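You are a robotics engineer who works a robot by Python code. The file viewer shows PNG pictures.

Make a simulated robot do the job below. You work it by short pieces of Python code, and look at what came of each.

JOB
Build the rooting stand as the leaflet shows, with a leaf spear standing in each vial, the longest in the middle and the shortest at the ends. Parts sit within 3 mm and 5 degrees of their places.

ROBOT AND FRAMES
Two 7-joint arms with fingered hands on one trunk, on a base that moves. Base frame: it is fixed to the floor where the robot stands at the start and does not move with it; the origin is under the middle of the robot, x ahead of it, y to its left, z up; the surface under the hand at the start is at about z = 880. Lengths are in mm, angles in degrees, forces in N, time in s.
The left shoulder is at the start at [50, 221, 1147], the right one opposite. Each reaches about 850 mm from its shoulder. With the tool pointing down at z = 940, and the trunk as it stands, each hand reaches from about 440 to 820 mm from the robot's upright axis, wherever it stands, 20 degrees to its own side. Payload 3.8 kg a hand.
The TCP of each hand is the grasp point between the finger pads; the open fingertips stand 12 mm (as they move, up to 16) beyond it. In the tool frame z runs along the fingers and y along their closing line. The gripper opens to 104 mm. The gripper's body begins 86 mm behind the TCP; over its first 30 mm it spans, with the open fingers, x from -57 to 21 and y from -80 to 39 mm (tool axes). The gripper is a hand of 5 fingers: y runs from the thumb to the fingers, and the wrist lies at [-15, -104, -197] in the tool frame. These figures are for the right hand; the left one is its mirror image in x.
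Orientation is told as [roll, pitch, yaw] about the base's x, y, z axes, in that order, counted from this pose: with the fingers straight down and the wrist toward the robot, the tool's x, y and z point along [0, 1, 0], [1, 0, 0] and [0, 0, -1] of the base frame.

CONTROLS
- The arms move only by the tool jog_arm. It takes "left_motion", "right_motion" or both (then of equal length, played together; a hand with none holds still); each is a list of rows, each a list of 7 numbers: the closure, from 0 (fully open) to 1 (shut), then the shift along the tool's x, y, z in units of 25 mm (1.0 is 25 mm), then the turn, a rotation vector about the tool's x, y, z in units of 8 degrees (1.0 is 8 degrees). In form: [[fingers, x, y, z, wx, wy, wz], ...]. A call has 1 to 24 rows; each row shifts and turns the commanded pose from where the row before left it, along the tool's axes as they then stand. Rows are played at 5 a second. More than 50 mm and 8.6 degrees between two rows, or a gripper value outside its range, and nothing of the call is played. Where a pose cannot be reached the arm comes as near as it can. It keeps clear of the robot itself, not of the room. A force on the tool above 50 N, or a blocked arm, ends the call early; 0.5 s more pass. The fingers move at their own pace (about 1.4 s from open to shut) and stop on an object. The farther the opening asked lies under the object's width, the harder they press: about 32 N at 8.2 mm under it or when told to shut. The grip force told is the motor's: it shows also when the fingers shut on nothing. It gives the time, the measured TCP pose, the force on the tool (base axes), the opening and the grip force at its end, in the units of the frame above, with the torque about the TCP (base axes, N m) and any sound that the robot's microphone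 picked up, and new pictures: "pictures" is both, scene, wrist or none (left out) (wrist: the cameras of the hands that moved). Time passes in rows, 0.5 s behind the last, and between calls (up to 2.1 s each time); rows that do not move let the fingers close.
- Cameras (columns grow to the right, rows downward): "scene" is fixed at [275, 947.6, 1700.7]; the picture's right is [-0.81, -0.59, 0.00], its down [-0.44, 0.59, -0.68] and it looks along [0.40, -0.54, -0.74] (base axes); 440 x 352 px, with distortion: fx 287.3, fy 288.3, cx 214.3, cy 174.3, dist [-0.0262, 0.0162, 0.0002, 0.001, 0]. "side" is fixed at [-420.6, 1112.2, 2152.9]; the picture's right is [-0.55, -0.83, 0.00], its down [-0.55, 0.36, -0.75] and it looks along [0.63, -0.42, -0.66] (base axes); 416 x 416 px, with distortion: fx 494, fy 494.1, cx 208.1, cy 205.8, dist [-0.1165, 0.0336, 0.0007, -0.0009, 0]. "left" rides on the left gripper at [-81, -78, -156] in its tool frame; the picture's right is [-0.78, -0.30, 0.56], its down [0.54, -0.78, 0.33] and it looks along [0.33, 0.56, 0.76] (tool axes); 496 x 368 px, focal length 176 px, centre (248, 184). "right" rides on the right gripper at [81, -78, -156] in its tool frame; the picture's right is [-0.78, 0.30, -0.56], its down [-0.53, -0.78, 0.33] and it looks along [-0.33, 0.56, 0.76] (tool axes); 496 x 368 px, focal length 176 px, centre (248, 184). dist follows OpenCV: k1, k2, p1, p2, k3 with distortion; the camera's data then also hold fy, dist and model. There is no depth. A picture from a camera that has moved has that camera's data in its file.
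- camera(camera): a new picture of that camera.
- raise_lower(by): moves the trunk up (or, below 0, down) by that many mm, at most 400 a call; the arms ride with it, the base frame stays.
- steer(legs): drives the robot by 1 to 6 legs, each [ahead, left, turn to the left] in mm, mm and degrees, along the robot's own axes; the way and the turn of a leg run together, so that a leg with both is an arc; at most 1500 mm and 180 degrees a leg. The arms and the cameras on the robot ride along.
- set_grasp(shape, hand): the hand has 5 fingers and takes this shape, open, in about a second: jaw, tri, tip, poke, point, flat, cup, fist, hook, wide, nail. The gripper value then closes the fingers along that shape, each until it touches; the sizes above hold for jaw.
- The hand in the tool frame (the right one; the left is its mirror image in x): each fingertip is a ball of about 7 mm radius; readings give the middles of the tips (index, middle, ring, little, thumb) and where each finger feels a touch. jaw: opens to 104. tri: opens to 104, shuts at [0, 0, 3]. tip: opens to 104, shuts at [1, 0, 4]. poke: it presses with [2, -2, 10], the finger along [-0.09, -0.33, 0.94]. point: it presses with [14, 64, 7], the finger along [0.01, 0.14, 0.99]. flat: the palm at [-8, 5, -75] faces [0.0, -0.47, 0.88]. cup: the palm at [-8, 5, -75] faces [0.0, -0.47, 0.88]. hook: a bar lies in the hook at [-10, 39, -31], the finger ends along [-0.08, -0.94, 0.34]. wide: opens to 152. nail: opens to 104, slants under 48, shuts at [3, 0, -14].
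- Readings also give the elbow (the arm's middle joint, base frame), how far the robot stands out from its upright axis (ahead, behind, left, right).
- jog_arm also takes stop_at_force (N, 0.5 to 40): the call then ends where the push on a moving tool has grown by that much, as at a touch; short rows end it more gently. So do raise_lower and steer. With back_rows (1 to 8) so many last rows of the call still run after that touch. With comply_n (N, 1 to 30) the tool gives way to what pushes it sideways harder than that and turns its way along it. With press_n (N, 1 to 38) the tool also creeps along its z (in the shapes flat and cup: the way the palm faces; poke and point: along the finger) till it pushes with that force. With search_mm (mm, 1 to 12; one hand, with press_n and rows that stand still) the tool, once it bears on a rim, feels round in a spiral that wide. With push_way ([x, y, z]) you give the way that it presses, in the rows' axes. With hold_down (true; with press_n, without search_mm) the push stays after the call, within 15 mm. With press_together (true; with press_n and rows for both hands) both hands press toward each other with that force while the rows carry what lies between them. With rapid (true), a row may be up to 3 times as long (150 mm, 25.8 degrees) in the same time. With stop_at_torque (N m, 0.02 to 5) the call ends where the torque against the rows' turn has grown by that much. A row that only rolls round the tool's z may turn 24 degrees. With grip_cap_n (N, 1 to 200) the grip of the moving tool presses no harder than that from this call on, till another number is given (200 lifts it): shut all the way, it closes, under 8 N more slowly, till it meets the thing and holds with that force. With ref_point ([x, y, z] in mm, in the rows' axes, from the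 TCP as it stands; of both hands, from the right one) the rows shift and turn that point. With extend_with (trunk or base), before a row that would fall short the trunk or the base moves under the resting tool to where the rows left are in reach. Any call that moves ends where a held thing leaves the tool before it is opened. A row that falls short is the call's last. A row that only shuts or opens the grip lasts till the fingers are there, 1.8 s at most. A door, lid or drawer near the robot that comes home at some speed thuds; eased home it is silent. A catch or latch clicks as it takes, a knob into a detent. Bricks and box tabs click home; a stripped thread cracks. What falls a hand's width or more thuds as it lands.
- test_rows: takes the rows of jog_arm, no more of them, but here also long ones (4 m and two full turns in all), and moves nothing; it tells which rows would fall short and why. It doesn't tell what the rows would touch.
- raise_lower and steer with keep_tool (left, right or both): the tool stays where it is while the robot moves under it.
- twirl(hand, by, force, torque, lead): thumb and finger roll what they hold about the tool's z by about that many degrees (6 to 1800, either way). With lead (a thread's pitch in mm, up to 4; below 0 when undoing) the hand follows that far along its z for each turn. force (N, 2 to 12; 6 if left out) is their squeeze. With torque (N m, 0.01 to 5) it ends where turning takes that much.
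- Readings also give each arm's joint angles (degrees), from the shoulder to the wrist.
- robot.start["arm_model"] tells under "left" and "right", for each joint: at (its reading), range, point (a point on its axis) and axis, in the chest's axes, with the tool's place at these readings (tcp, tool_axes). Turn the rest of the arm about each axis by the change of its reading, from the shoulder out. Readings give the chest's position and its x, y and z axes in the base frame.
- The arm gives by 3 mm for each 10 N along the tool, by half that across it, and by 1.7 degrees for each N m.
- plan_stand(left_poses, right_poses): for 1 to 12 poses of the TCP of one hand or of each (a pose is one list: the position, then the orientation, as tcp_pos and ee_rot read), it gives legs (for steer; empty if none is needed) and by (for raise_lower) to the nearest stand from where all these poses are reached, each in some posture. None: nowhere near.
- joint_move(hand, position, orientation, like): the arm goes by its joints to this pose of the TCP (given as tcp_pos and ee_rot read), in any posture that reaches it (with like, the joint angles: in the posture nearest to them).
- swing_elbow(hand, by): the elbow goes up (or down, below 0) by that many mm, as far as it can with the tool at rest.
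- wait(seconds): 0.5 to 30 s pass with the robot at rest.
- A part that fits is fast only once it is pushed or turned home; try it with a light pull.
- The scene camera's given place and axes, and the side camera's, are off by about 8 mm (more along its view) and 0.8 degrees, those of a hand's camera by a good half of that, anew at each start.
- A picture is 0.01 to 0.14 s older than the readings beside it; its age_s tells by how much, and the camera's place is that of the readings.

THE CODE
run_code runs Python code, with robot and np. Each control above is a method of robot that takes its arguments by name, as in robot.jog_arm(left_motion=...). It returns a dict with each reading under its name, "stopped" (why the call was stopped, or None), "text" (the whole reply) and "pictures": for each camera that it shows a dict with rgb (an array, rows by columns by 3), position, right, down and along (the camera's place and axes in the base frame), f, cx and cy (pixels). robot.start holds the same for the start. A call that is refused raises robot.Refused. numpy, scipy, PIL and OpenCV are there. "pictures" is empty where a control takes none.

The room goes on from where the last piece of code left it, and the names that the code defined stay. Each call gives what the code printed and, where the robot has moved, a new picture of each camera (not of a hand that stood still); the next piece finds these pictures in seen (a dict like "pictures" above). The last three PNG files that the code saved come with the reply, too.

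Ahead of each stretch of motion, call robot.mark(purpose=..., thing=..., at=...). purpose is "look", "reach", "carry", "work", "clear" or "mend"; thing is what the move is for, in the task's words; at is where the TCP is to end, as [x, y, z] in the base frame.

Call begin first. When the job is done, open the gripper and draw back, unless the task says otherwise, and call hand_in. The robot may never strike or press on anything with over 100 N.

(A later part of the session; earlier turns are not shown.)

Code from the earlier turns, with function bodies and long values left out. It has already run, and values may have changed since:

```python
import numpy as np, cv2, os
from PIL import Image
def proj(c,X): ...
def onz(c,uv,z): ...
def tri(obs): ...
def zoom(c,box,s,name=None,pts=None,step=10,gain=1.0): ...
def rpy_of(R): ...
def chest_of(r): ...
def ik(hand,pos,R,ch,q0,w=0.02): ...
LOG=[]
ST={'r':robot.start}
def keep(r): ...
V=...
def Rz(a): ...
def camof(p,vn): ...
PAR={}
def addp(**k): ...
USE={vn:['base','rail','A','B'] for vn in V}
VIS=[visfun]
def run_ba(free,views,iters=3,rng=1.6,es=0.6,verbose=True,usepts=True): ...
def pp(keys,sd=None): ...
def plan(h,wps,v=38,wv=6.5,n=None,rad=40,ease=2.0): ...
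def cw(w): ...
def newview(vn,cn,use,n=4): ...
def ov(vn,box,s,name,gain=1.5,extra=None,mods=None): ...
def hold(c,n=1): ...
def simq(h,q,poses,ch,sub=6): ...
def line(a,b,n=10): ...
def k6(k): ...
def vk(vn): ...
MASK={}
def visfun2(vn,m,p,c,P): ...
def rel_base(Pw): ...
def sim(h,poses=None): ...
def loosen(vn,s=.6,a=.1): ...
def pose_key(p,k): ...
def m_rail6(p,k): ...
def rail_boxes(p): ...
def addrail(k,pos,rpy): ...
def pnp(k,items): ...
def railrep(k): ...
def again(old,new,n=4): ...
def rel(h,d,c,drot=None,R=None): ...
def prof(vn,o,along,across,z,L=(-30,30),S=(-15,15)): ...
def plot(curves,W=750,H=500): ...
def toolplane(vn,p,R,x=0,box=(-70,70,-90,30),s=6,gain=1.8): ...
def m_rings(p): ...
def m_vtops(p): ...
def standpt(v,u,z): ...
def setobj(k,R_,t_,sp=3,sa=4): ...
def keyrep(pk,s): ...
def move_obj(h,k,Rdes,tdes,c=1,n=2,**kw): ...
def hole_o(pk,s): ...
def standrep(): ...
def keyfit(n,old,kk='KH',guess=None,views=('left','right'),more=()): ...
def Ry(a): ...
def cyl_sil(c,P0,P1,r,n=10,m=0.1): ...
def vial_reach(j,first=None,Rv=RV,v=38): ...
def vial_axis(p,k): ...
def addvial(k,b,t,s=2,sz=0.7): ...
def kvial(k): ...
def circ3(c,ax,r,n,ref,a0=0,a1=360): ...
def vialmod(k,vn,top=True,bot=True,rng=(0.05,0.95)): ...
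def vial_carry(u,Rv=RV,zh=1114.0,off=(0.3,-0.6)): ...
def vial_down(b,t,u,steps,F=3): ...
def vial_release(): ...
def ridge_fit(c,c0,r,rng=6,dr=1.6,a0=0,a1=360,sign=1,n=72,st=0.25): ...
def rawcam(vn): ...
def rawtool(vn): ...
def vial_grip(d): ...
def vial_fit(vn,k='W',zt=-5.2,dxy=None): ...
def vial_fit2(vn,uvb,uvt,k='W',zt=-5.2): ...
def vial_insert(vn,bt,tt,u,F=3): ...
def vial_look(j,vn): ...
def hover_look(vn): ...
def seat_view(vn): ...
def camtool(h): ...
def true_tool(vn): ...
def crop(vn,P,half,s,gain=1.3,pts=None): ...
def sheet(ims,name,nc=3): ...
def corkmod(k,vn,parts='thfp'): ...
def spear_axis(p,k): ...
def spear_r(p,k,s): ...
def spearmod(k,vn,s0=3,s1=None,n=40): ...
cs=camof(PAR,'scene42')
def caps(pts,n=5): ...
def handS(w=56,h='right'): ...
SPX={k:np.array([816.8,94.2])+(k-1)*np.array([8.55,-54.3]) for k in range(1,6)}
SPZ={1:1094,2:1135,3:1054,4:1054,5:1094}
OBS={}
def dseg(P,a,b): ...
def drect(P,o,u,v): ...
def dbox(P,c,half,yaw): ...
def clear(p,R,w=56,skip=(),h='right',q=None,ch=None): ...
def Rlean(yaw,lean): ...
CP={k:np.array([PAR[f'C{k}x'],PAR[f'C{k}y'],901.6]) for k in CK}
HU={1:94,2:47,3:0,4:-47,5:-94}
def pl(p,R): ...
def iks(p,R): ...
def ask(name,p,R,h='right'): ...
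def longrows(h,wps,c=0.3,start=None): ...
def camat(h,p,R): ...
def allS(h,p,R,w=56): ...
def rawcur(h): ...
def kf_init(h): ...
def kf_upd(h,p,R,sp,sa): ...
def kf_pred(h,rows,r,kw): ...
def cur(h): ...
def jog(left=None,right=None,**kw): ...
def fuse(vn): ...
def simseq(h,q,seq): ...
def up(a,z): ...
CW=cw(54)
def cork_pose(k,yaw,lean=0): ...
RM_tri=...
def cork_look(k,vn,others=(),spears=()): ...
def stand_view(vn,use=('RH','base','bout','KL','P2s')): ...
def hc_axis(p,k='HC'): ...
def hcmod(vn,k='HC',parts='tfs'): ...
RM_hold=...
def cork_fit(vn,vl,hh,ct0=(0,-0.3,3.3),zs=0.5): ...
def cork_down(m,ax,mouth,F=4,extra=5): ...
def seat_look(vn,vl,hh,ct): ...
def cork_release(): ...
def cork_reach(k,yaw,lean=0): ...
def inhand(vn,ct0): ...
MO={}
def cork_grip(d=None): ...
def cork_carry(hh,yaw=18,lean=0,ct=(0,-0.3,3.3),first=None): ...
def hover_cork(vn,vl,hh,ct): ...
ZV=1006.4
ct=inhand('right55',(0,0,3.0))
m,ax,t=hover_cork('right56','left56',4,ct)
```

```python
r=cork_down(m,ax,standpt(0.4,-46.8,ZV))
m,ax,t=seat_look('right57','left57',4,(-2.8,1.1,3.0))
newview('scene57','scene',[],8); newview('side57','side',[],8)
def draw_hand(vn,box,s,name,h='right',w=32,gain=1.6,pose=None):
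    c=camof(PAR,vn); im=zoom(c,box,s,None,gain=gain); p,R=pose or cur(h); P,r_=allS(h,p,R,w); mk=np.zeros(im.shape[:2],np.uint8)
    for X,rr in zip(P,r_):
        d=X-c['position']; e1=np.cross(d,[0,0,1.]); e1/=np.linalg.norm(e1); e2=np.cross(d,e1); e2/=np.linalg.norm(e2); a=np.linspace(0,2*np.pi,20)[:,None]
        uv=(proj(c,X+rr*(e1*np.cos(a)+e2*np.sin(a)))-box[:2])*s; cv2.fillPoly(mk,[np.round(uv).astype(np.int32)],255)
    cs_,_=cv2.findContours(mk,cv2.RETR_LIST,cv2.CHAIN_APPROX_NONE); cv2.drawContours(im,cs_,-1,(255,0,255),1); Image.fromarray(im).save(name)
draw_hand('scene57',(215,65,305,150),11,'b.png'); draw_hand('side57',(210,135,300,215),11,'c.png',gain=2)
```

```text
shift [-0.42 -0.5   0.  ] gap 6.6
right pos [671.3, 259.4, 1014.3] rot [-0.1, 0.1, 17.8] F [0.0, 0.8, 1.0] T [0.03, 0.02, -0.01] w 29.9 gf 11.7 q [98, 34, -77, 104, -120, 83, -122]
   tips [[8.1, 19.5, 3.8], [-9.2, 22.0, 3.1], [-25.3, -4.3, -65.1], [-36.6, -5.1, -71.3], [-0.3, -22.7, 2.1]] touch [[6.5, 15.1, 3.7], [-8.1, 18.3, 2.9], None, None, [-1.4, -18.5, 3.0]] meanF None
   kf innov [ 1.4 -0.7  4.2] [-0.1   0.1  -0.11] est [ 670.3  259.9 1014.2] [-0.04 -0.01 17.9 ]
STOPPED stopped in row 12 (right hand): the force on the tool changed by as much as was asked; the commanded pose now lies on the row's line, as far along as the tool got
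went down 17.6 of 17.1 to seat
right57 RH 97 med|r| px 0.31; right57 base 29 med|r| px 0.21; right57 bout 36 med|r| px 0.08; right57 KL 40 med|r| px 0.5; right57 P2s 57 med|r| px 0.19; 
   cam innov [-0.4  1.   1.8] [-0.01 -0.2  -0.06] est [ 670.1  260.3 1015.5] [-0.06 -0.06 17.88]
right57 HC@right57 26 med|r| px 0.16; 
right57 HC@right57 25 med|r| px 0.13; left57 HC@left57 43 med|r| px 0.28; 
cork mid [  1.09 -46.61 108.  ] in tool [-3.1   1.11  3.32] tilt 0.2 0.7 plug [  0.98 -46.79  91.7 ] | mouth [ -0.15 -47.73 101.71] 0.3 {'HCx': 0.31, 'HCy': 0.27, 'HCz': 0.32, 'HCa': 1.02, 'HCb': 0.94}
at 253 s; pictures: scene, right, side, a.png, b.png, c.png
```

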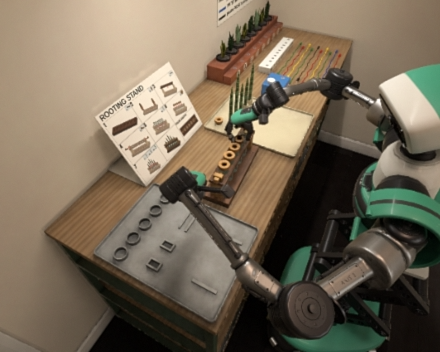

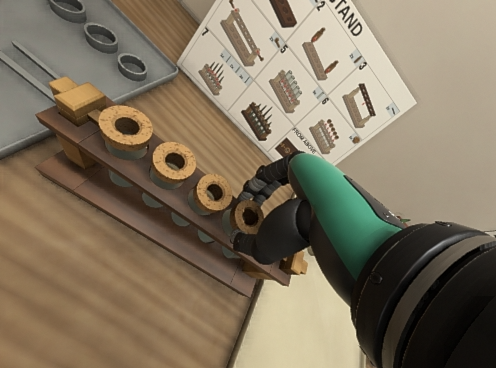

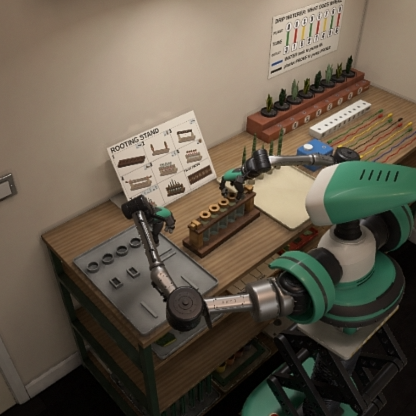

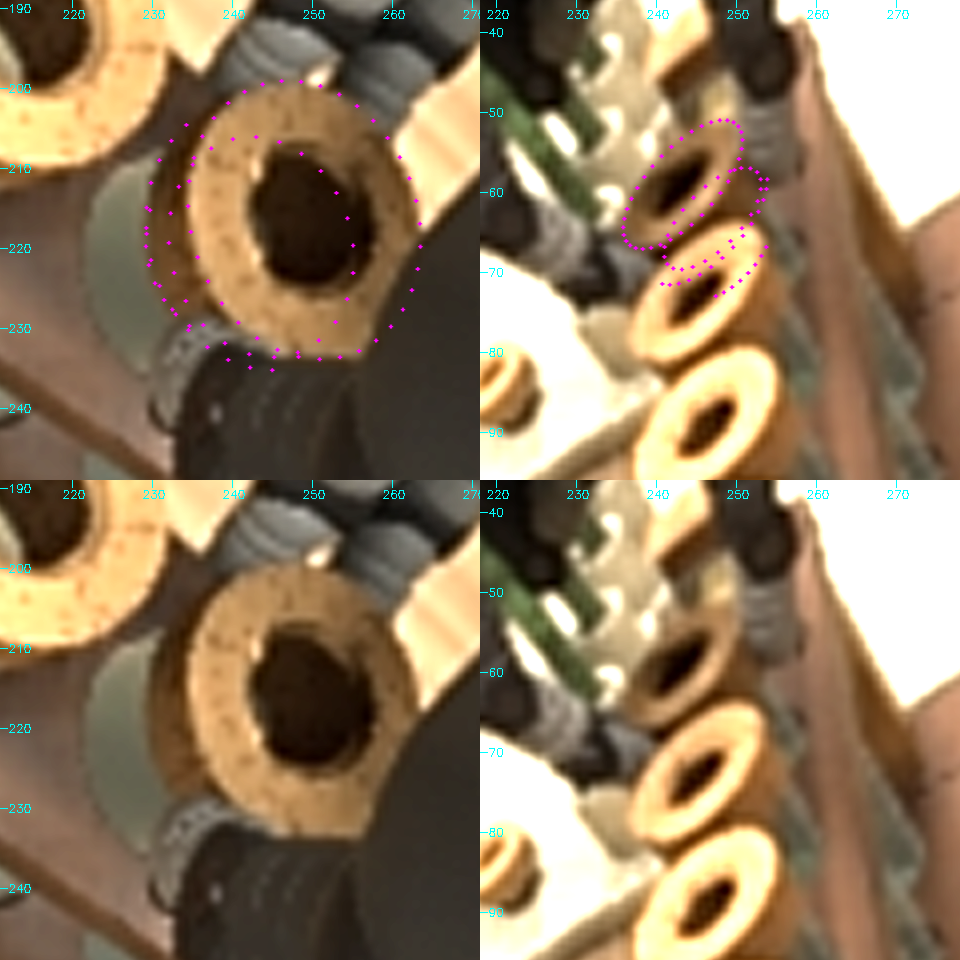

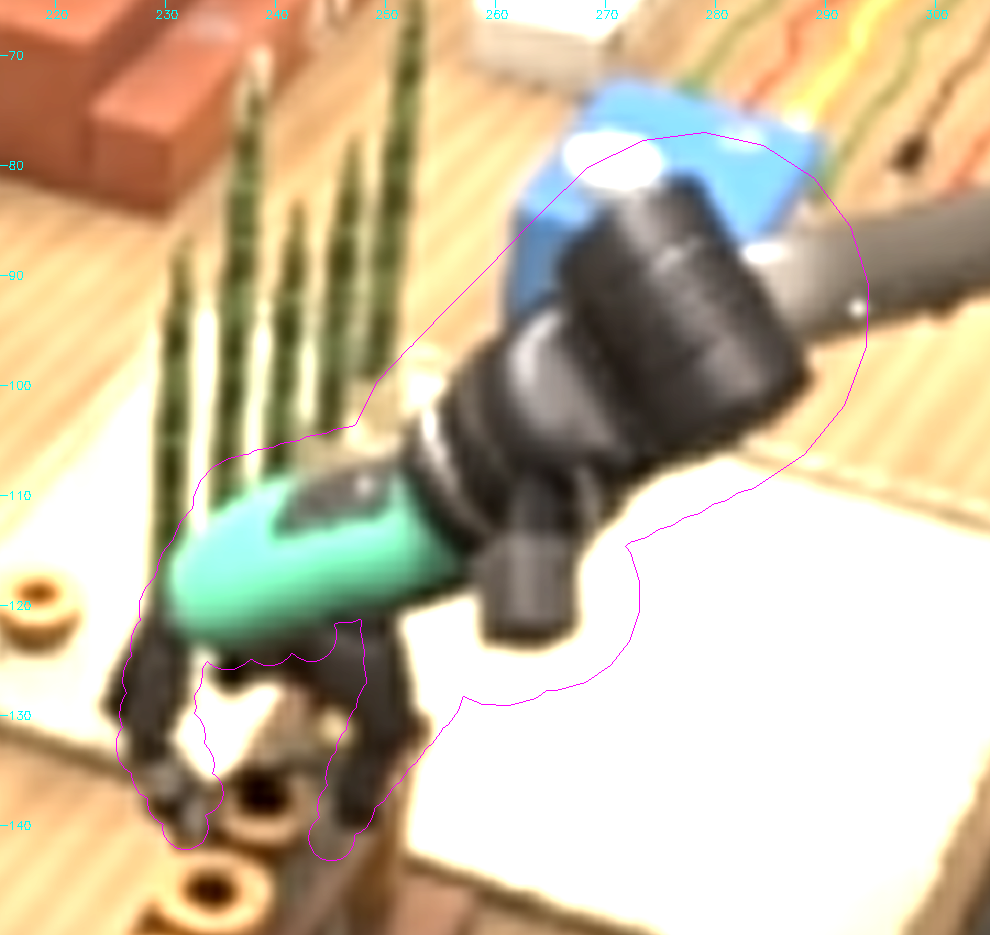

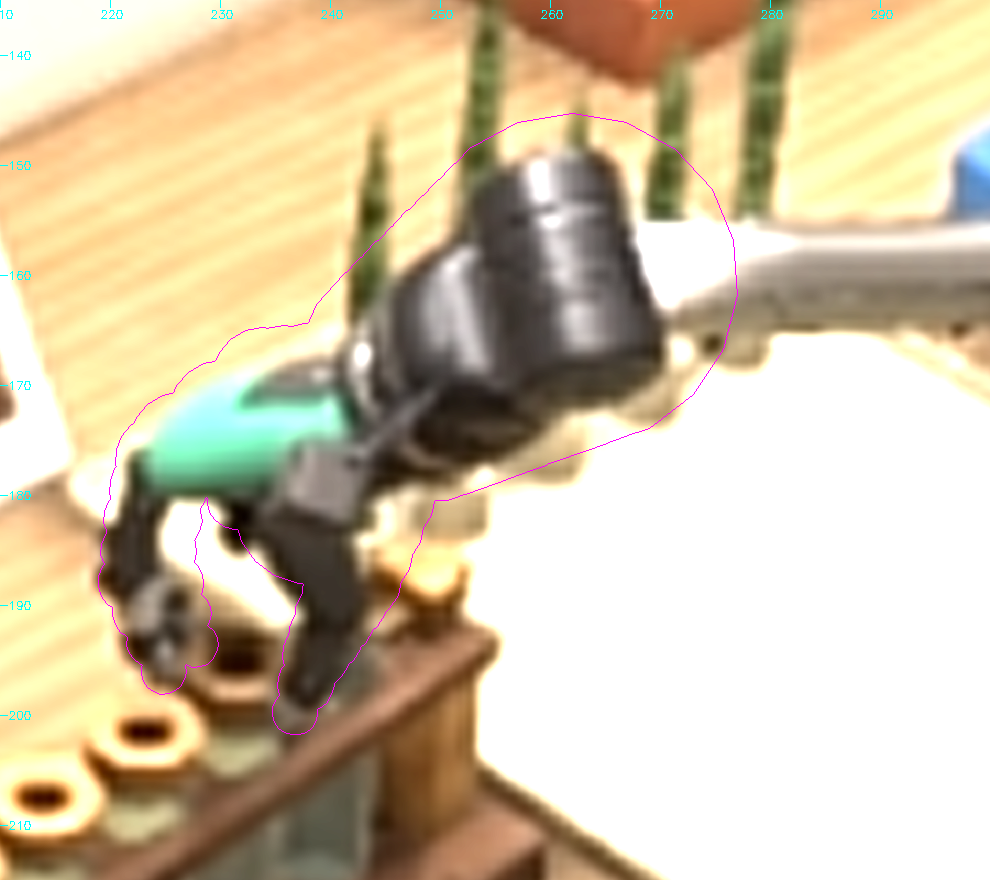

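```python
a=zoom(V['right43'][1],(0,270,200,368),5,None,gain=2.5); b=zoom(V['right46'][1],(0,270,200,368),5,None,gain=2.5)
Image.fromarray(np.vstack([a,b])).save('a.png')
zoom(V['left43'][1],(340,0,496,368),3,'b.png',gain=2.2)
print(ST['r']['stands out'])
print([ (l.get('stands out')) for l in LOG[:6]], robot.start['stands out'])
```

```text
[612.0, 390.0, 541.0, 431.0]
[[634.0, 390.0, 579.0, 343.0], [634.0, 390.0, 579.0, 343.0], [642.0, 390.0, 539.0, 580.0], [636.0, 390.0, 541.0, 580.0], [586.0, 390.0, 563.0, 580.0], [585.0, 390.0, 563.0, 580.0]] [634.0, 316.0, 579.0, 336.0]
at 253 s; pictures: a.png, b.png
```

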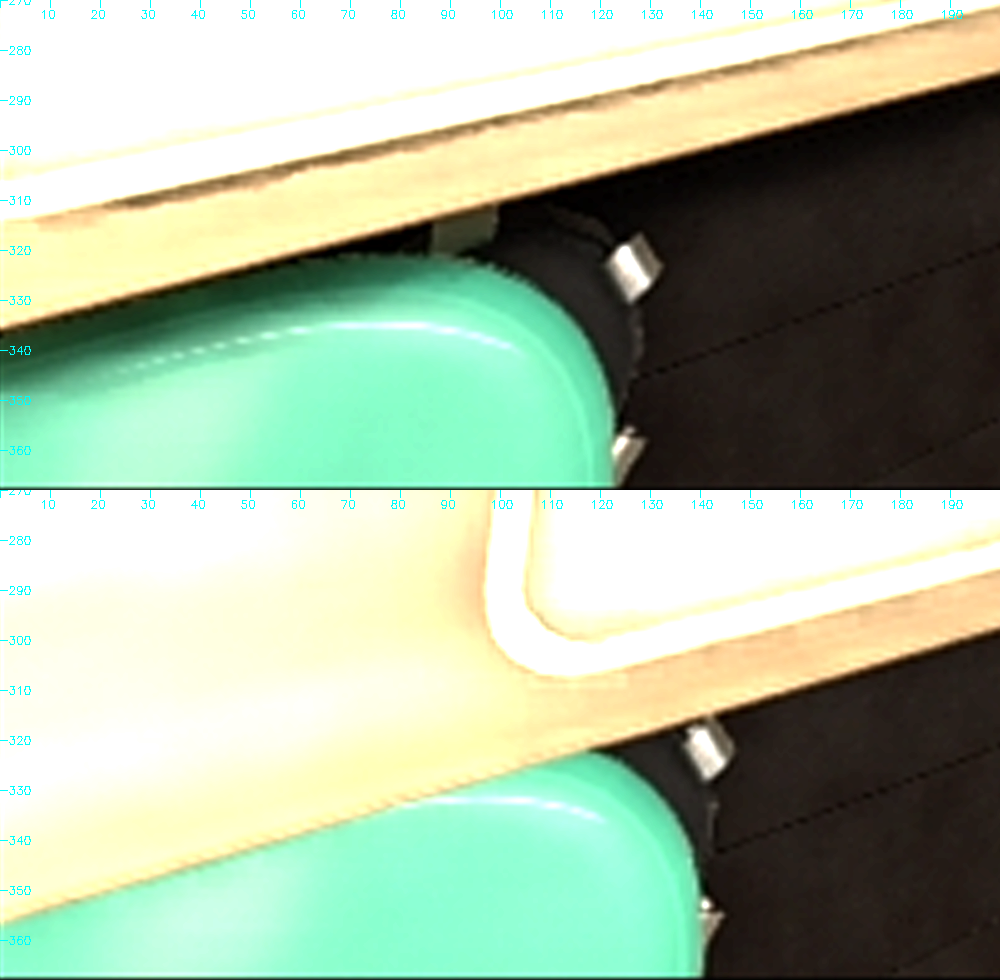

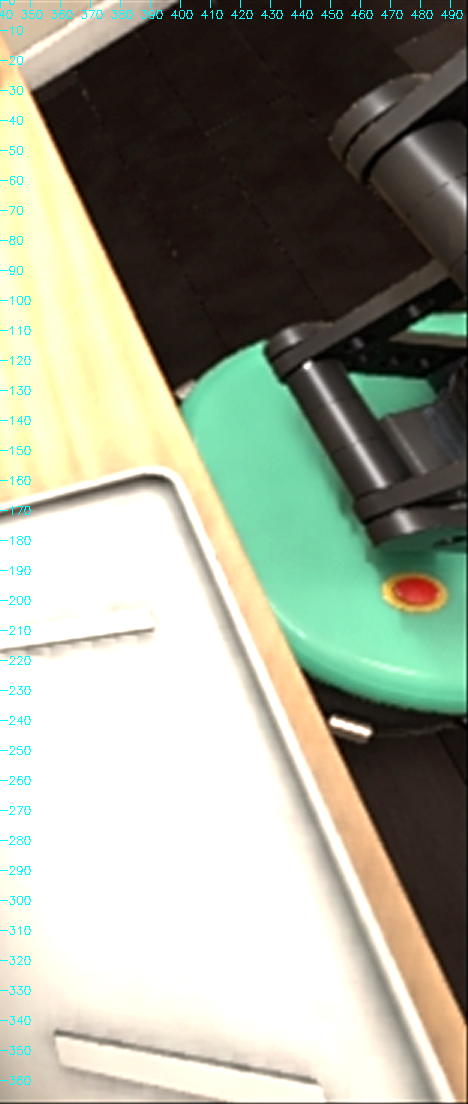

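```python
c43=camof(PAR,'right43'); c46=camof(PAR,'right46'); c42=camof(PAR,'right42'); cl=camof(PAR,'left43')
def robo(P): return np.round(Rz(8).T@(np.array(P).ravel()-[121.4,221.8,0]))
X,res=tri([(c42,(98.3,297.8)),(c43,(127,323.5)),(c46,(141.5,321.5))]); print('bumper side',robo(X),res)
Xb,res=tri([(cs,(302.7,315.3)),(cl,(478.3,196.7))]); print('button',robo(Xb),res)
for uv in [(86,276),(76,275)]: print('front sensor',robo(onz(c42,uv,X[2])))
for z in (150,200,250): print('front',z,robo(onz(c42,(0,259),z)),robo(onz(cs,(272.5,305),z)),robo(onz(cs,(283,272),z)))
for uv in [(0,335),(200,285)]: print('bench edge',robo(onz(c43,uv,880)))
for uv in [(390,118),(480,300)]: print('bench edge',robo(onz(cl,uv,880)))
```

```text
bumper side [ 166. -277.  177.] [array([ 0.9, -0.2]), array([-0.8,  0.2]), array([-0.1,  0.5])]
button [ 79. 138. 261.] [array([ 0.1, -0. ]), array([-0. ,  0.1])]
front sensor [ 229. -192.  177.]
front sensor [ 225. -158.  177.]
front 150 [222.  83. 150.] [218. 119. 150.] [229. -75. 150.]
front 200 [226.  66. 200.] [219. 138. 200.] [230. -50. 200.]
front 250 [230.  50. 250.] [221. 157. 250.] [231. -25. 250.]
bench edge [ 347. -188.  880.]
bench edge [ 347. -304.  880.]
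bench edge [345. 121. 880.]
bench edge [340. 380. 880.]
at 253 s; pictures: none, as the robot has not moved
```

```python
def handS(w=56,h='right'):
    t=w/2+8; f=w/2+7; S={}
    S['thumb']=caps([(0,-t,3,7.5),(0,-t-6,-22,10.5),(2,-(t*0.5+28),-55,14),(0,-36,-90,19)])
    S['index']=caps([(9,f,4,7.5),(11,f+14,-22,10),(10,f+16,-45,11),(9,28,-82,14)])
    S['middle']=caps([(-9,f,4,7.5),(-10,f+14,-22,10),(-10,f+16,-45,11),(-10,28,-82,14)])
    S['ring']=caps([(-25,-6,-56,8),(-28,22,-46,10),(-29,28,-82,13)])+caps([(-37,-7,-62,8),(-45,12,-54,10),(-46,20,-88,12)])
    S['palm']=caps([(5,22,-88,17),(0,-42,-118,19)])+caps([(-17,22,-88,17),(-17,-42,-118,19)])+caps([(-41,18,-90,17),(-36,-42,-118,19)])
    S['wrist']=caps([(-16,-58,-138,38),(-15,-104,-197,44)])
    S['cam']=caps([(81,-78,-156,18),(86,-86,-167,20)])+caps([(81,-82,-162,11),(20,-80,-165,11)])
    S={k:np.array(v) for k,v in S.items()}
    if h=='left':
        for v in S.values(): v[:,0]*=-1
    return S
ch0=chest_of(ST['r']); qR=np.array(ST['r']['right_joint angles'])
SG={3:27,4:27,1:45,5:45,2:48}   # TCP under the tip
for dx,dy in ((60,0),(60,50)):
    sh=Rz(8)@np.array([dx,dy,0.]); ch=(ch0[0]+sh,ch0[1]); print('step',dx,dy)
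    a=cur('right'); a0=up(a,1062); q=simq('right',qR,line(a,a0,3),ch0,3)[-1]; a=(a0[0]+sh,a0[1])
    R=Rlean(-22,25); g=(CP[5]-R@[0,-0.6,3.6],R); pre=(g[0]-R@[0,0,70],R); w2=(np.array([860,185,1020.]),R); hp=(standpt(0,-94,1016),Rlean(18,25))
    print('clear',[clear(*x,w=50) for x in (w2,pre,g)])
    seq=[('C5',[a,w2,pre,g]),('H5',[g,pre,w2,up(hp,1065),hp])]; a=hp
    for k,hh,ys,yh in ((3,1,-15,28),(5,2,-22,25),(2,3,-10,20),(1,4,-5,18),(4,5,-18,15)):
        g=(np.r_[SPX[k],SPZ[k]-SG[k]],Rlean(ys,0)); hp=(standpt(0,HU[hh],g[0][2]+4),Rlean(yh,0)); zt=g[0][2]+150
        seq+=[(f'S{k}',[a,up(a,a[0][2]+70),up(g,g[0][2]+70),g]),(f'H{hh}',[g,up(g,zt-40),up(hp,zt),hp])]; a=hp
    simseq('right',q,seq)
ch=ch0
```

```text
step 60 0
clear [(67.4, 'ring', 'S1'), (38.2, 'index', 'leaflet'), (18.0, 'palm', 'S1')]
C5 [96, 19, -95, 55, -132, 89, -120] margin 14 j 6 elbow [ 555.   -8. 1123.]
H5 [106, 34, -86, 116, -125, 102, -122] margin 10 j 6 elbow [ 536.  -82. 1172.]
S3 [100, 59, -77, 92, -119, 82, -125] margin 9 j 6 elbow [ 470. -189. 1147.]
H1 [104, 16, -80, 101, -117, 84, -115] margin 18 j 6 elbow [ 554.   10. 1169.]
S5 [102, 64, -76, 81, -118, 81, -134] margin 22 j 6 elbow [ 452. -205. 1153.]
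H2 [105, 23, -78, 106, -114, 87, -115] margin 16 j 6 elbow [ 550.  -29. 1176.]
S2 [106, 52, -76, 90, -116, 88, -127] margin 20 j 6 elbow [ 490. -164. 1171.]
H3 [108, 29, -75, 108, -110, 92, -115] margin 13 j 6 elbow [ 541.  -59. 1189.]
S1 [103, 49, -77, 94, -117, 85, -124] margin 19 j 6 elbow [ 502. -150. 1158.]
H4 [104, 38, -76, 115, -113, 89, -115] margin 15 j 6 elbow [ 528. -104. 1166.]
S4 [99, 62, -77, 88, -119, 80, -130] margin 21 j 6 elbow [ 456. -202. 1146.]
H5 [101, 47, -76, 119, -115, 87, -116] margin 16 j 6 elbow [ 508. -141. 1152.]
step 60 50
clear [(67.4, 'ring', 'S1'), (38.2, 'index', 'leaflet'), (18.0, 'palm', 'S1')]
C5 [96, 26, -94, 58, -133, 87, -123] margin 15 j 6 elbow [ 543.    8. 1122.]
H5 [105, 44, -86, 121, -125, 99, -126] margin 12 j 6 elbow [ 509.  -78. 1167.]
S3 [100, 63, -78, 88, -117, 78, -132] margin 12 j 6 elbow [ 447. -154. 1148.]
H1 [104, 25, -80, 108, -115, 83, -117] margin 20 j 6 elbow [ 542.   10. 1167.]
S5 [102, 65, -76, 74, -116, 77, -142] margin 24 j 6 elbow [ 439. -161. 1154.]
H2 [105, 33, -77, 112, -112, 85, -118] margin 17 j 6 elbow [ 531.  -26. 1173.]
S2 [106, 57, -76, 88, -114, 85, -134] margin 22 j 6 elbow [ 467. -133. 1168.]
H3 [108, 38, -74, 113, -108, 90, -119] margin 14 j 6 elbow [ 518.  -55. 1184.]
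S1 [102, 55, -77, 93, -116, 82, -130] margin 20 j 6 elbow [ 477. -124. 1156.]
H4 [103, 48, -75, 119, -111, 86, -120] margin 16 j 6 elbow [ 498.  -96. 1162.]
S4 [99, 65, -76, 83, -117, 77, -137] margin 23 j 6 elbow [ 438. -161. 1146.]
H5 [100, 56, -75, 122, -112, 84, -122] margin 18 j 6 elbow [ 472. -130. 1149.]
at 253 s; pictures: none, as the robot has not moved
```

```python
cork_release()
p,R=cur('right')
rows=plan('right',[(p+[0,0,50],None,CW)],n=3,ease=1.2)
for rw in rows: rw[0]=CW
r=jog(right=rows)
R5=Rlean(-22,25); g5=CP[5]-R5@np.array([0,-0.4,3.2])
robot.mark(purpose='reach',thing='cork collar',at=[float(x) for x in g5])
pb=rawcur('right')[0]
r=keep(robot.steer(legs=[[60,0,0]])); print(r['stopped'],{k:v for k,v in r.items() if 'base' in k or 'chest' in k or 'head' in k}); print(rawcur('right')[0]-pb, r['right_ee_rot'],r['left_tcp_pos'])
kf_init('right')
newview('right58','right',['RH','base','bout','KL','P2s'],6); MASK['right58']=RM_tri; loosen('right58',2,.3); run_ba(vk('right58'),['right58'],iters=4,rng=2.5,usepts=False); fuse('right58')
newview('left58','left',['RH','base','bout','KL','P2s'],8); MASK['left58']=MASK['left29']; loosen('left58',2,.3); run_ba(vk('left58'),['left58'],iters=4,rng=2.5,usepts=False)
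pp(vk('right58')+vk('left58'))
ov('right58',(20,120,300,330),3.6,'a.png'); ov('left58',(230,20,380,210),5,'b.png')
```

```text
right pos [671.4, 259.4, 1013.8] rot [-0.1, 0.1, 17.8] F [0.4, 0.1, -0.3] T [0.05, -0.02, 0.0] w 53.6 gf 0.0 q [98, 34, -77, 104, -120, 83, -122]
   tips [[8.6, 34.3, 4.6], [-8.1, 34.3, 4.0], [-25.1, -7.3, -56.5], [-36.2, -7.8, -62.3], [0.0, -35.4, 3.6]] touch None meanF [0.11, -0.13, 0.62]
right pos [669.0, 259.2, 1063.8] rot [-0.1, 0.1, 17.8] F [-0.2, -0.7, 0.3] T [0.02, 0.01, -0.01] w 53.6 gf 0.2 q [101, 33, -75, 102, -116, 86, -124]
   tips [[8.6, 34.3, 4.6], [-8.1, 34.3, 4.0], [-25.1, -7.3, -56.5], [-37.6, -8.6, -62.4], [0.0, -35.4, 3.6]] touch None meanF None
   kf innov [-1.1 -1.1 -1.7] [-0.09  0.14 -0.08] est [ 670.   260.2 1065.1] [-0.06 -0.05 17.88]
None {'robot x, y, heading': [180.7, 227.7, 8.2], 'chest position': [188.0, 231.8, 1152.3], 'chest axes': [[0.9799, 0.143, -0.1393], [-0.1444, 0.9895, 0.0], [0.1379, 0.0202, 0.9902]]}
[58.1  8.9  1. ] [-0.1, 0.0, 18.0] [654.3, 595.0, 1051.5]
right58 RH 149 med|r| px 0.32; right58 bout 54 med|r| px 0.15; right58 KL 31 med|r| px 0.31; right58 P2s 39 med|r| px 0.19; 
   cam innov [-0.3  1.   0. ] [-0.04  0.01 -0.12] est [ 726.9  268.8 1064.8] [-0.13  0.01 17.91]
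left58 RH 146 med|r| px 0.34; left58 bout 42 med|r| px 0.32; left58 KL 58 med|r| px 0.32; left58 P2s 59 med|r| px 0.18; 
right58_0=-0.25, right58_1=-1.24, right58_2=1.59, right58_3=-0.20, right58_4=-0.07, right58_5=0.07, left58_0=-0.88, left58_1=0.39, left58_2=0.75, left58_3=-0.03, left58_4=0.29, left58_5=-0.04
at 257 s; pictures: scene, right, left, side, a.png, b.png
```

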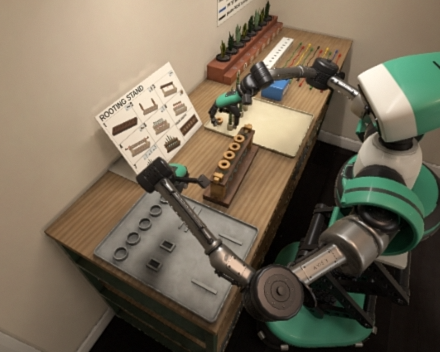

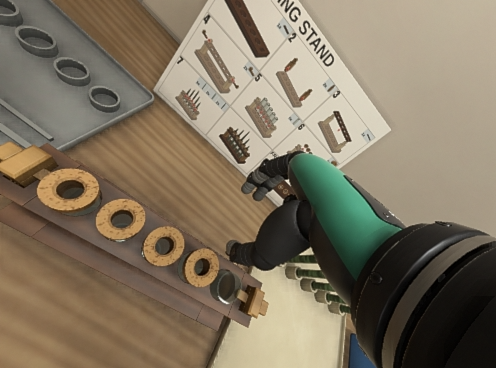

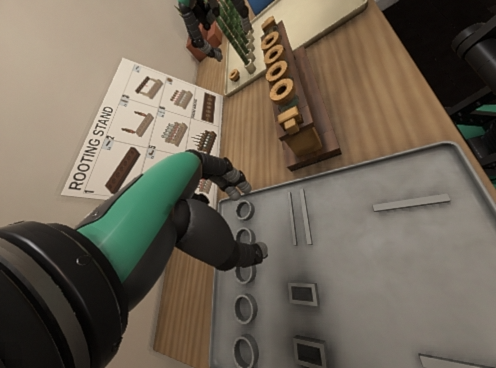

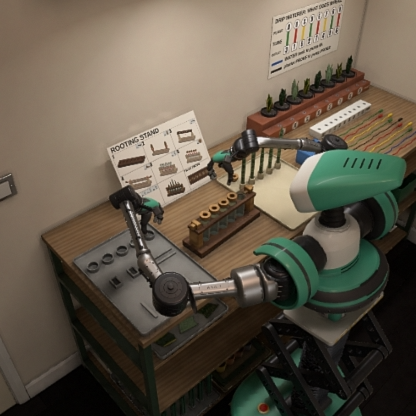

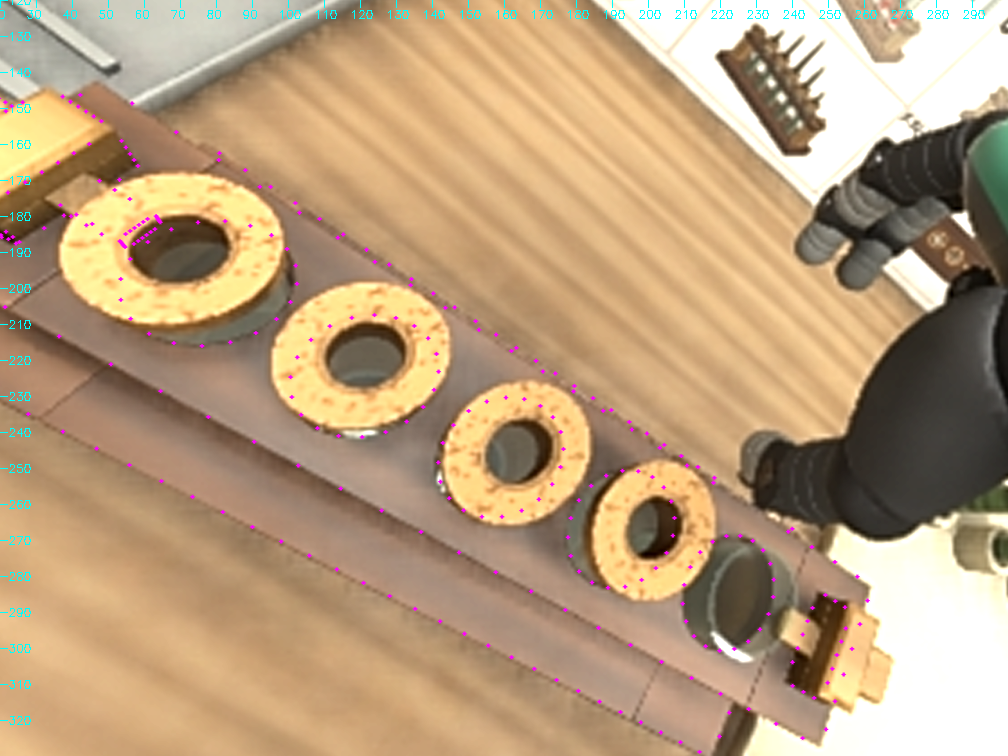

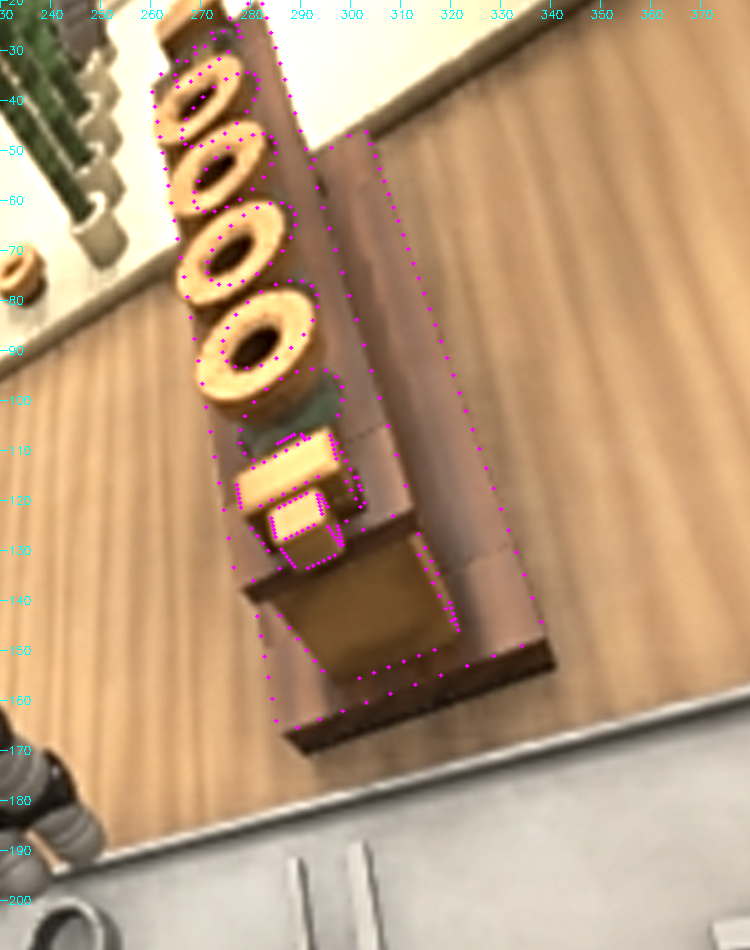

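```python
PLACED=[1,2,3,4]
def addQ(h):
    X=standpt(0,HU[h],1012.8); addp(**{f'Q{h}x':(X[0],2),f'Q{h}y':(X[1],2),f'Q{h}z':(X[2],1.5),f'Q{h}a':(0,2),f'Q{h}b':(0,2)})
for h in range(1,6): addQ(h)
def occ_corks(P,C,skip,placed):
    v=np.ones(len(P),bool)
    for h in placed:
        if h==skip: continue
        m=np.array([PAR[f'Q{h}{a}'] for a in 'xyz'])
        for dz in (-6,-2,2,6):
            t=(m[2]+dz-P[:,2])/(C[2]-P[:,2]); X=P+(C-P)*t[:,None]; v&=~((t>0)&(np.linalg.norm(X[:,:2]-m[:2],axis=1)<20.8))
    return v
PL={}
def visfun3(vn,m,p,c,P):
    v=visfun2(vn,m,p,c,P)
    if vn in PL: v&=occ_corks(P,np.array(c['position']),int(m[1]) if m[0]=='Q' else None,PL[vn])
    return v
VIS[0]=visfun3
vs={'right58':[1,2,3,4],'right57':[1,2,3],'right56':[1,2,3],'right53':[1,2],'left58':[1,2,3,4],'left57':[1,2,3]}
for vn,hs in vs.items():
    PL[vn]=[1,2,3,4] if vn[-2:]>'56' else hs; USE[vn]=[m for m in USE[vn] if '@' not in m]+[hcmod(vn,f'Q{h}','tf') for h in hs]
kq=lambda h:[f'Q{h}{a}' for a in 'xyzab']
sd=run_ba(sum([kq(h) for h in PLACED],[])+sum([vk(v) for v in vs],[]),list(vs),iters=4,rng=2,usepts=False,verbose=False)
for h in PLACED: print(h,np.round(rel_base(hc_axis(PAR,f'Q{h}')[0])-[0,HU[h],0],2),round(PAR[f'Q{h}a'],1),round(PAR[f'Q{h}b'],1),[round(float(sd[k]),2) for k in kq(h)])
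t,s=ridge_fit(camof(PAR,'right58'),standpt(0,-94,ZV+0.5),15.5,rng=3); print('mouth 5',rel_base(t),s)
ov('right58',(20,120,300,330),3.6,'a.png')
kf_init('right'); fuse('right58')
ch=chest_of(ST['r'])
OBS['corks']=lambda P:dbox(P,standpt(0,0,1002),np.array([19,113,17]),11.56)
CW5=cw(50)
pre=g5-R5@np.array([0,0,55.])
rows=plan('right',[([850,192,1025],R5,CW5),(pre,R5,CW5)],v=30,wv=5.5,rad=60,ease=2.5)
for rw in rows: rw[0]=CW5
for q,Q in plan.poses: print(np.round(q),np.round(rpy_of(Q)),clear(q,Q,50))
sim('right'); print(robot.test_rows(right_motion=rows)['text'])
for s_ in (40,25,12,0): print(clear(g5-R5@np.array([0,0,s_]),R5,50,q=ik('right',g5,R5,ch,[96,19,-95,55,-132,89,-120])[0],ch=ch))
```

```text
1 [ -1.57   0.56 108.55] -0.7 0.1 [0.09, 0.1, 0.16, 0.44, 0.42]
2 [ -0.19   0.24 108.64] -1.0 0.6 [0.1, 0.11, 0.18, 0.46, 0.49]
3 [ -0.89  -0.15 108.55] -0.7 1.0 [0.13, 0.14, 0.22, 0.54, 0.53]
4 [  0.25   0.16 108.49] -0.7 1.2 [0.18, 0.24, 0.35, 0.91, 0.72]
mouth 5 [ -2.47 -93.34 102.21] 3.088560800190364
   cam innov [-0.2  0.9 -0.6] [-0.08  0.06 -0.1 ] est [ 727.   268.7 1064.4] [-0.14  0.06 17.93]
[ 729.  268. 1064.] [-0.  0. 17.] (35.0, 'thumb', 'corks')
[ 738.  262. 1061.] [-2.  1. 14.] (34.4, 'thumb', 'corks')
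[ 752.  253. 1056.] [-5.  1. 10.] (36.6, 'thumb', 'corks')
[ 766.  244. 1052.] [-8.  2.  5.] (42.2, 'thumb', 'corks')
[ 781.  235. 1047.] [-11.   2.   1.] (50.3, 'thumb', 'corks')
[ 795.  226. 1043.] [-14.   2.  -4.] (60.2, 'thumb', 'corks')
[ 809.  218. 1038.] [-17.   2.  -9.] (71.0, 'thumb', 'corks')
[ 821.  209. 1033.] [-20.   2. -13.] (72.1, 'ring', 'S1')
[ 832.  200. 1027.] [-23.   1. -18.] (67.6, 'ring', 'S1')
[ 844.  189. 1019.] [-25.   0. -22.] (62.7, 'ring', 'S1')
[ 860.  169. 1004.] [-25.   0. -22.] (54.8, 'ring', 'S1')
[872. 149. 986.] [-25.   0. -22.] (51.5, 'ring', 'S1')
[882. 129. 968.] [-25.   0. -22.] (43.0, 'thumb', 'S1')
[889. 116. 956.] [-25.   0. -22.] (37.4, 'index', 'leaflet')
[890. 114. 954.] [-25.   0. -22.] (36.9, 'index', 'leaflet')
q end [  99.   13.  -94.   46. -131.   90. -125.] min [  99.    7.  -94.   46. -131.   86. -125.] max [ 105.   33.  -75.  101. -116.  102. -120.]
every row is in reach
right fingertips at the last pose, as now bent (base frame): [[926.0, 107.0, 946.0], [920.0, 93.0, 955.0], [886.0, 117.0, 1015.0], [881.0, 110.0, 1026.0], [859.0, 126.0, 951.0]]
(32.5, 'thumb', 'S1')
(27.5, 'thumb', 'S1')
(22.4, 'palm', 'S1')
(17.8, 'palm', 'S1')
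at 257 s; pictures: scene, side, a.png
```

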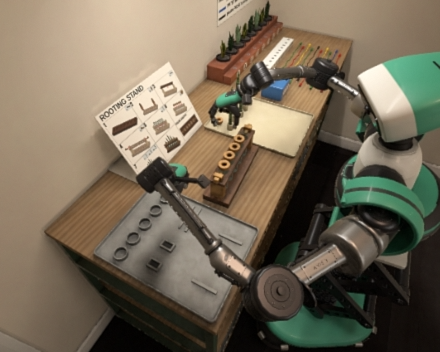

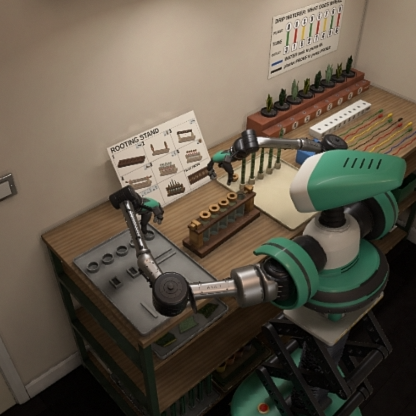

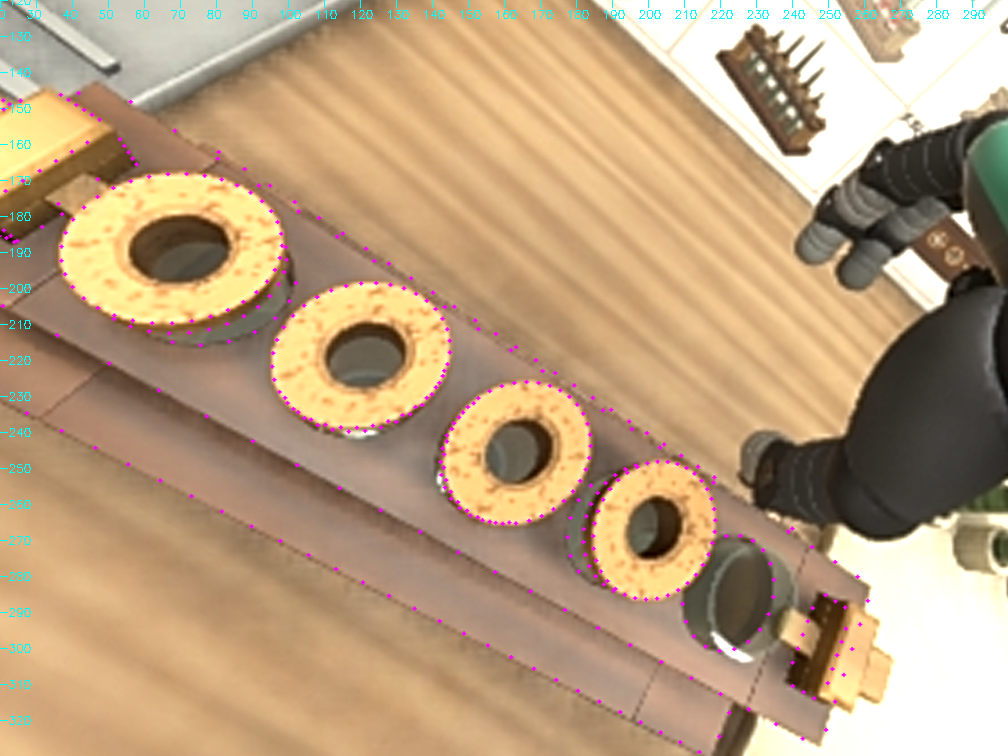

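```python
rows=plan('right',[([850,192,1025],R5,CW5),(g5-R5@np.array([0,0,60.]),R5,CW5),(g5,R5,CW5)],v=28,wv=6,rad=[60,30],ease=3.5)
for rw in rows: rw[0]=CW5
print(len(rows),min(clear(q,Q,50) for q,Q in plan.poses)); tx=robot.test_rows(right_motion=rows)['text'].split('\n')[0]; print(tx); assert tx.startswith('every')
r=jog(right=rows)
newview('right59','right',[],6); MASK['right59']=RM_tri; loosen('right59',1.0,.15)
USE['right59']=[corkmod(5,'right59','tfp')]; run_ba(vk('right59'),['right59'],iters=4,rng=2.5,usepts=False)
pt,Rt=true_tool('right59'); print(pt,rpy_of(Rt),'cork in tool',Rt.T@(CP[5]-pt)); pp(vk('right59'))
ov('right59',(190,150,310,280),7.5,'a.png',gain=1.4)
newview('scene59','scene',[],6); draw_hand('scene59',(185,70,275,150),11,'b.png',w=50,gain=1.3)
```

```text
18 (17.8, 'palm', 'S1')
every row is in reach
right pos [882.1, 93.1, 905.3] rot [-24.8, -0.3, -22.1] F [-0.1, 0.7, 0.1] T [0.01, 0.03, 0.03] w 50.1 gf 0.0 q [96, 19, -97, 54, -131, 88, -119]
   tips [[8.8, 31.8, 4.4], [-7.7, 32.5, 2.9], [-25.5, -6.8, -55.1], [-35.7, -8.4, -61.6], [0.3, -32.7, 2.7]] touch [[12.8, 39.2, 2.5], None, None, None, None] meanF None
   kf innov [0.8 0.8 0.8] [ 0.07 -0.35 -0.1 ] est [881.7  92.6 904.9] [-24.94  -0.09 -22.01]
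right59 C5@right59 44 med|r| px 0.19; 
[883.39  93.7  903.78] [-24.86  -0.3  -21.96] cork in tool [-2.2  -1.81  3.41]
right59_0=-0.35, right59_1=-0.54, right59_2=-0.07, right59_3=0.04, right59_4=0.00, right59_5=0.00
at 261 s; pictures: scene, right, side, a.png, b.png
```

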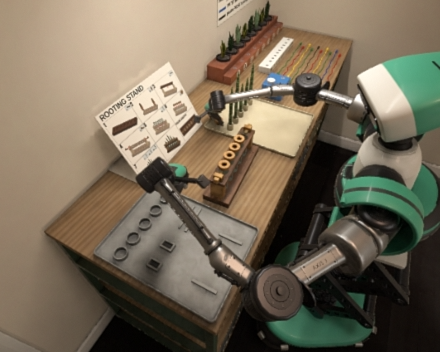

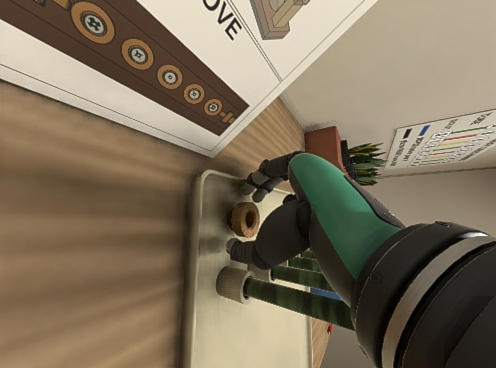

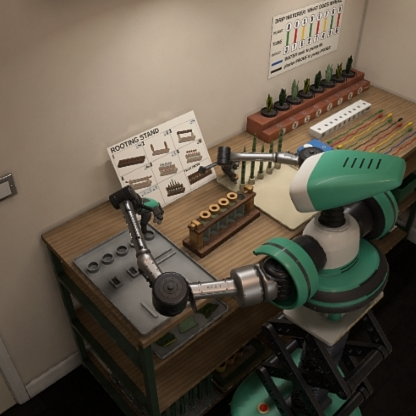

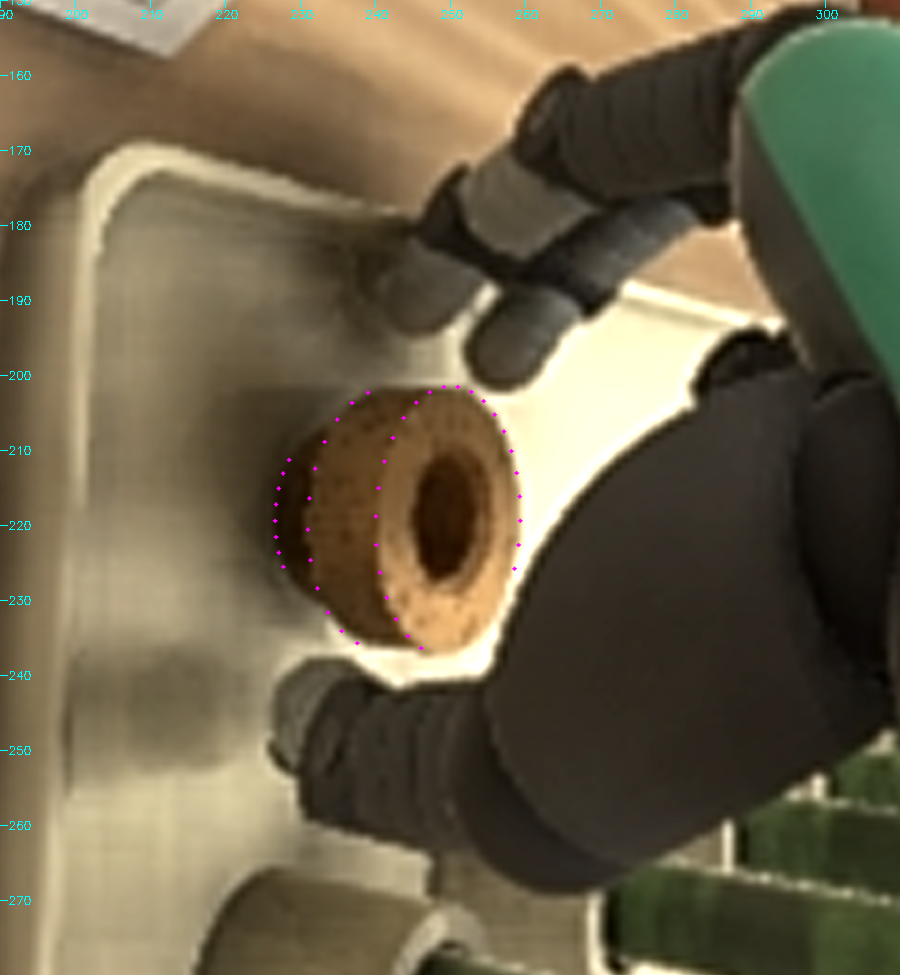

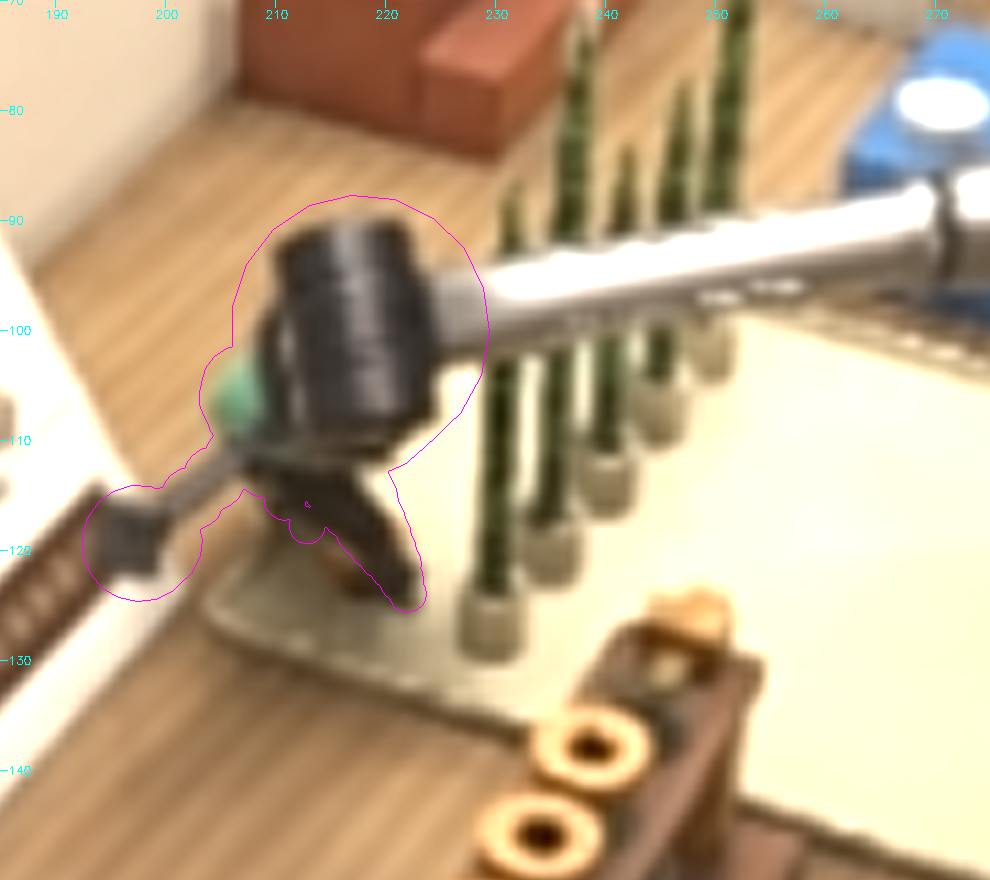

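```python
r=jog(right=[[CW5,-2.0/25,-2.0/25,0,0,0,0]]+hold(1,1),grip_cap_n=12)
newview('right60','right',[],6); MASK['right60']=RM_hold; pt,Rt=true_tool('right60'); m=pt+Rt@np.array([-0.3,0,3.4]); addp(HCx=(m[0],2),HCy=(m[1],2),HCz=(m[2],0.8),HCa=(0,4),HCb=(0,4))
USE['right60']=[hcmod('right60',parts='tfp')]; sd=run_ba(['HCx','HCy','HCz','HCa','HCb'],['right60'],iters=4,rng=2.0,usepts=False); m,ax=hc_axis(PAR); ct=Rt.T@(m-pt); print('in hand',np.round(ct,2),PAR['HCa'],PAR['HCb'],sd)
ov('right60',(210,170,290,260),11,'a.png',gain=1.6)
```

```text
right pos [880.6, 90.9, 904.4] rot [-24.9, -0.3, -22.0] F [-0.4, 0.1, 0.3] T [0.02, -0.04, -0.02] w 31.2 gf 12.0 q [96, 20, -97, 55, -131, 88, -119]
   tips [[8.7, 19.2, 3.9], [-8.3, 21.6, 3.7], [-25.4, -6.8, -55.6], [-36.0, -7.7, -61.9], [-0.1, -24.6, 2.5]] touch [[6.9, 15.1, 5.1], [-8.6, 17.0, 3.3], None, None, [-1.1, -19.0, 3.4]] meanF None
right60 HC@right60 33 med|r| px 0.13; 
in hand [-2.51 -1.35  3.95] -1.1447179783562473 -0.9884085329684776 {'HCx': np.float64(0.3897236854678409), 'HCy': np.float64(0.8554257477217215), 'HCz': np.float64(0.6432405434276626), 'HCa': np.float64(1.4261622066391526), 'HCb': np.float64(0.8780122554708109)}
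at 262 s; pictures: scene, right, side, a.png
```

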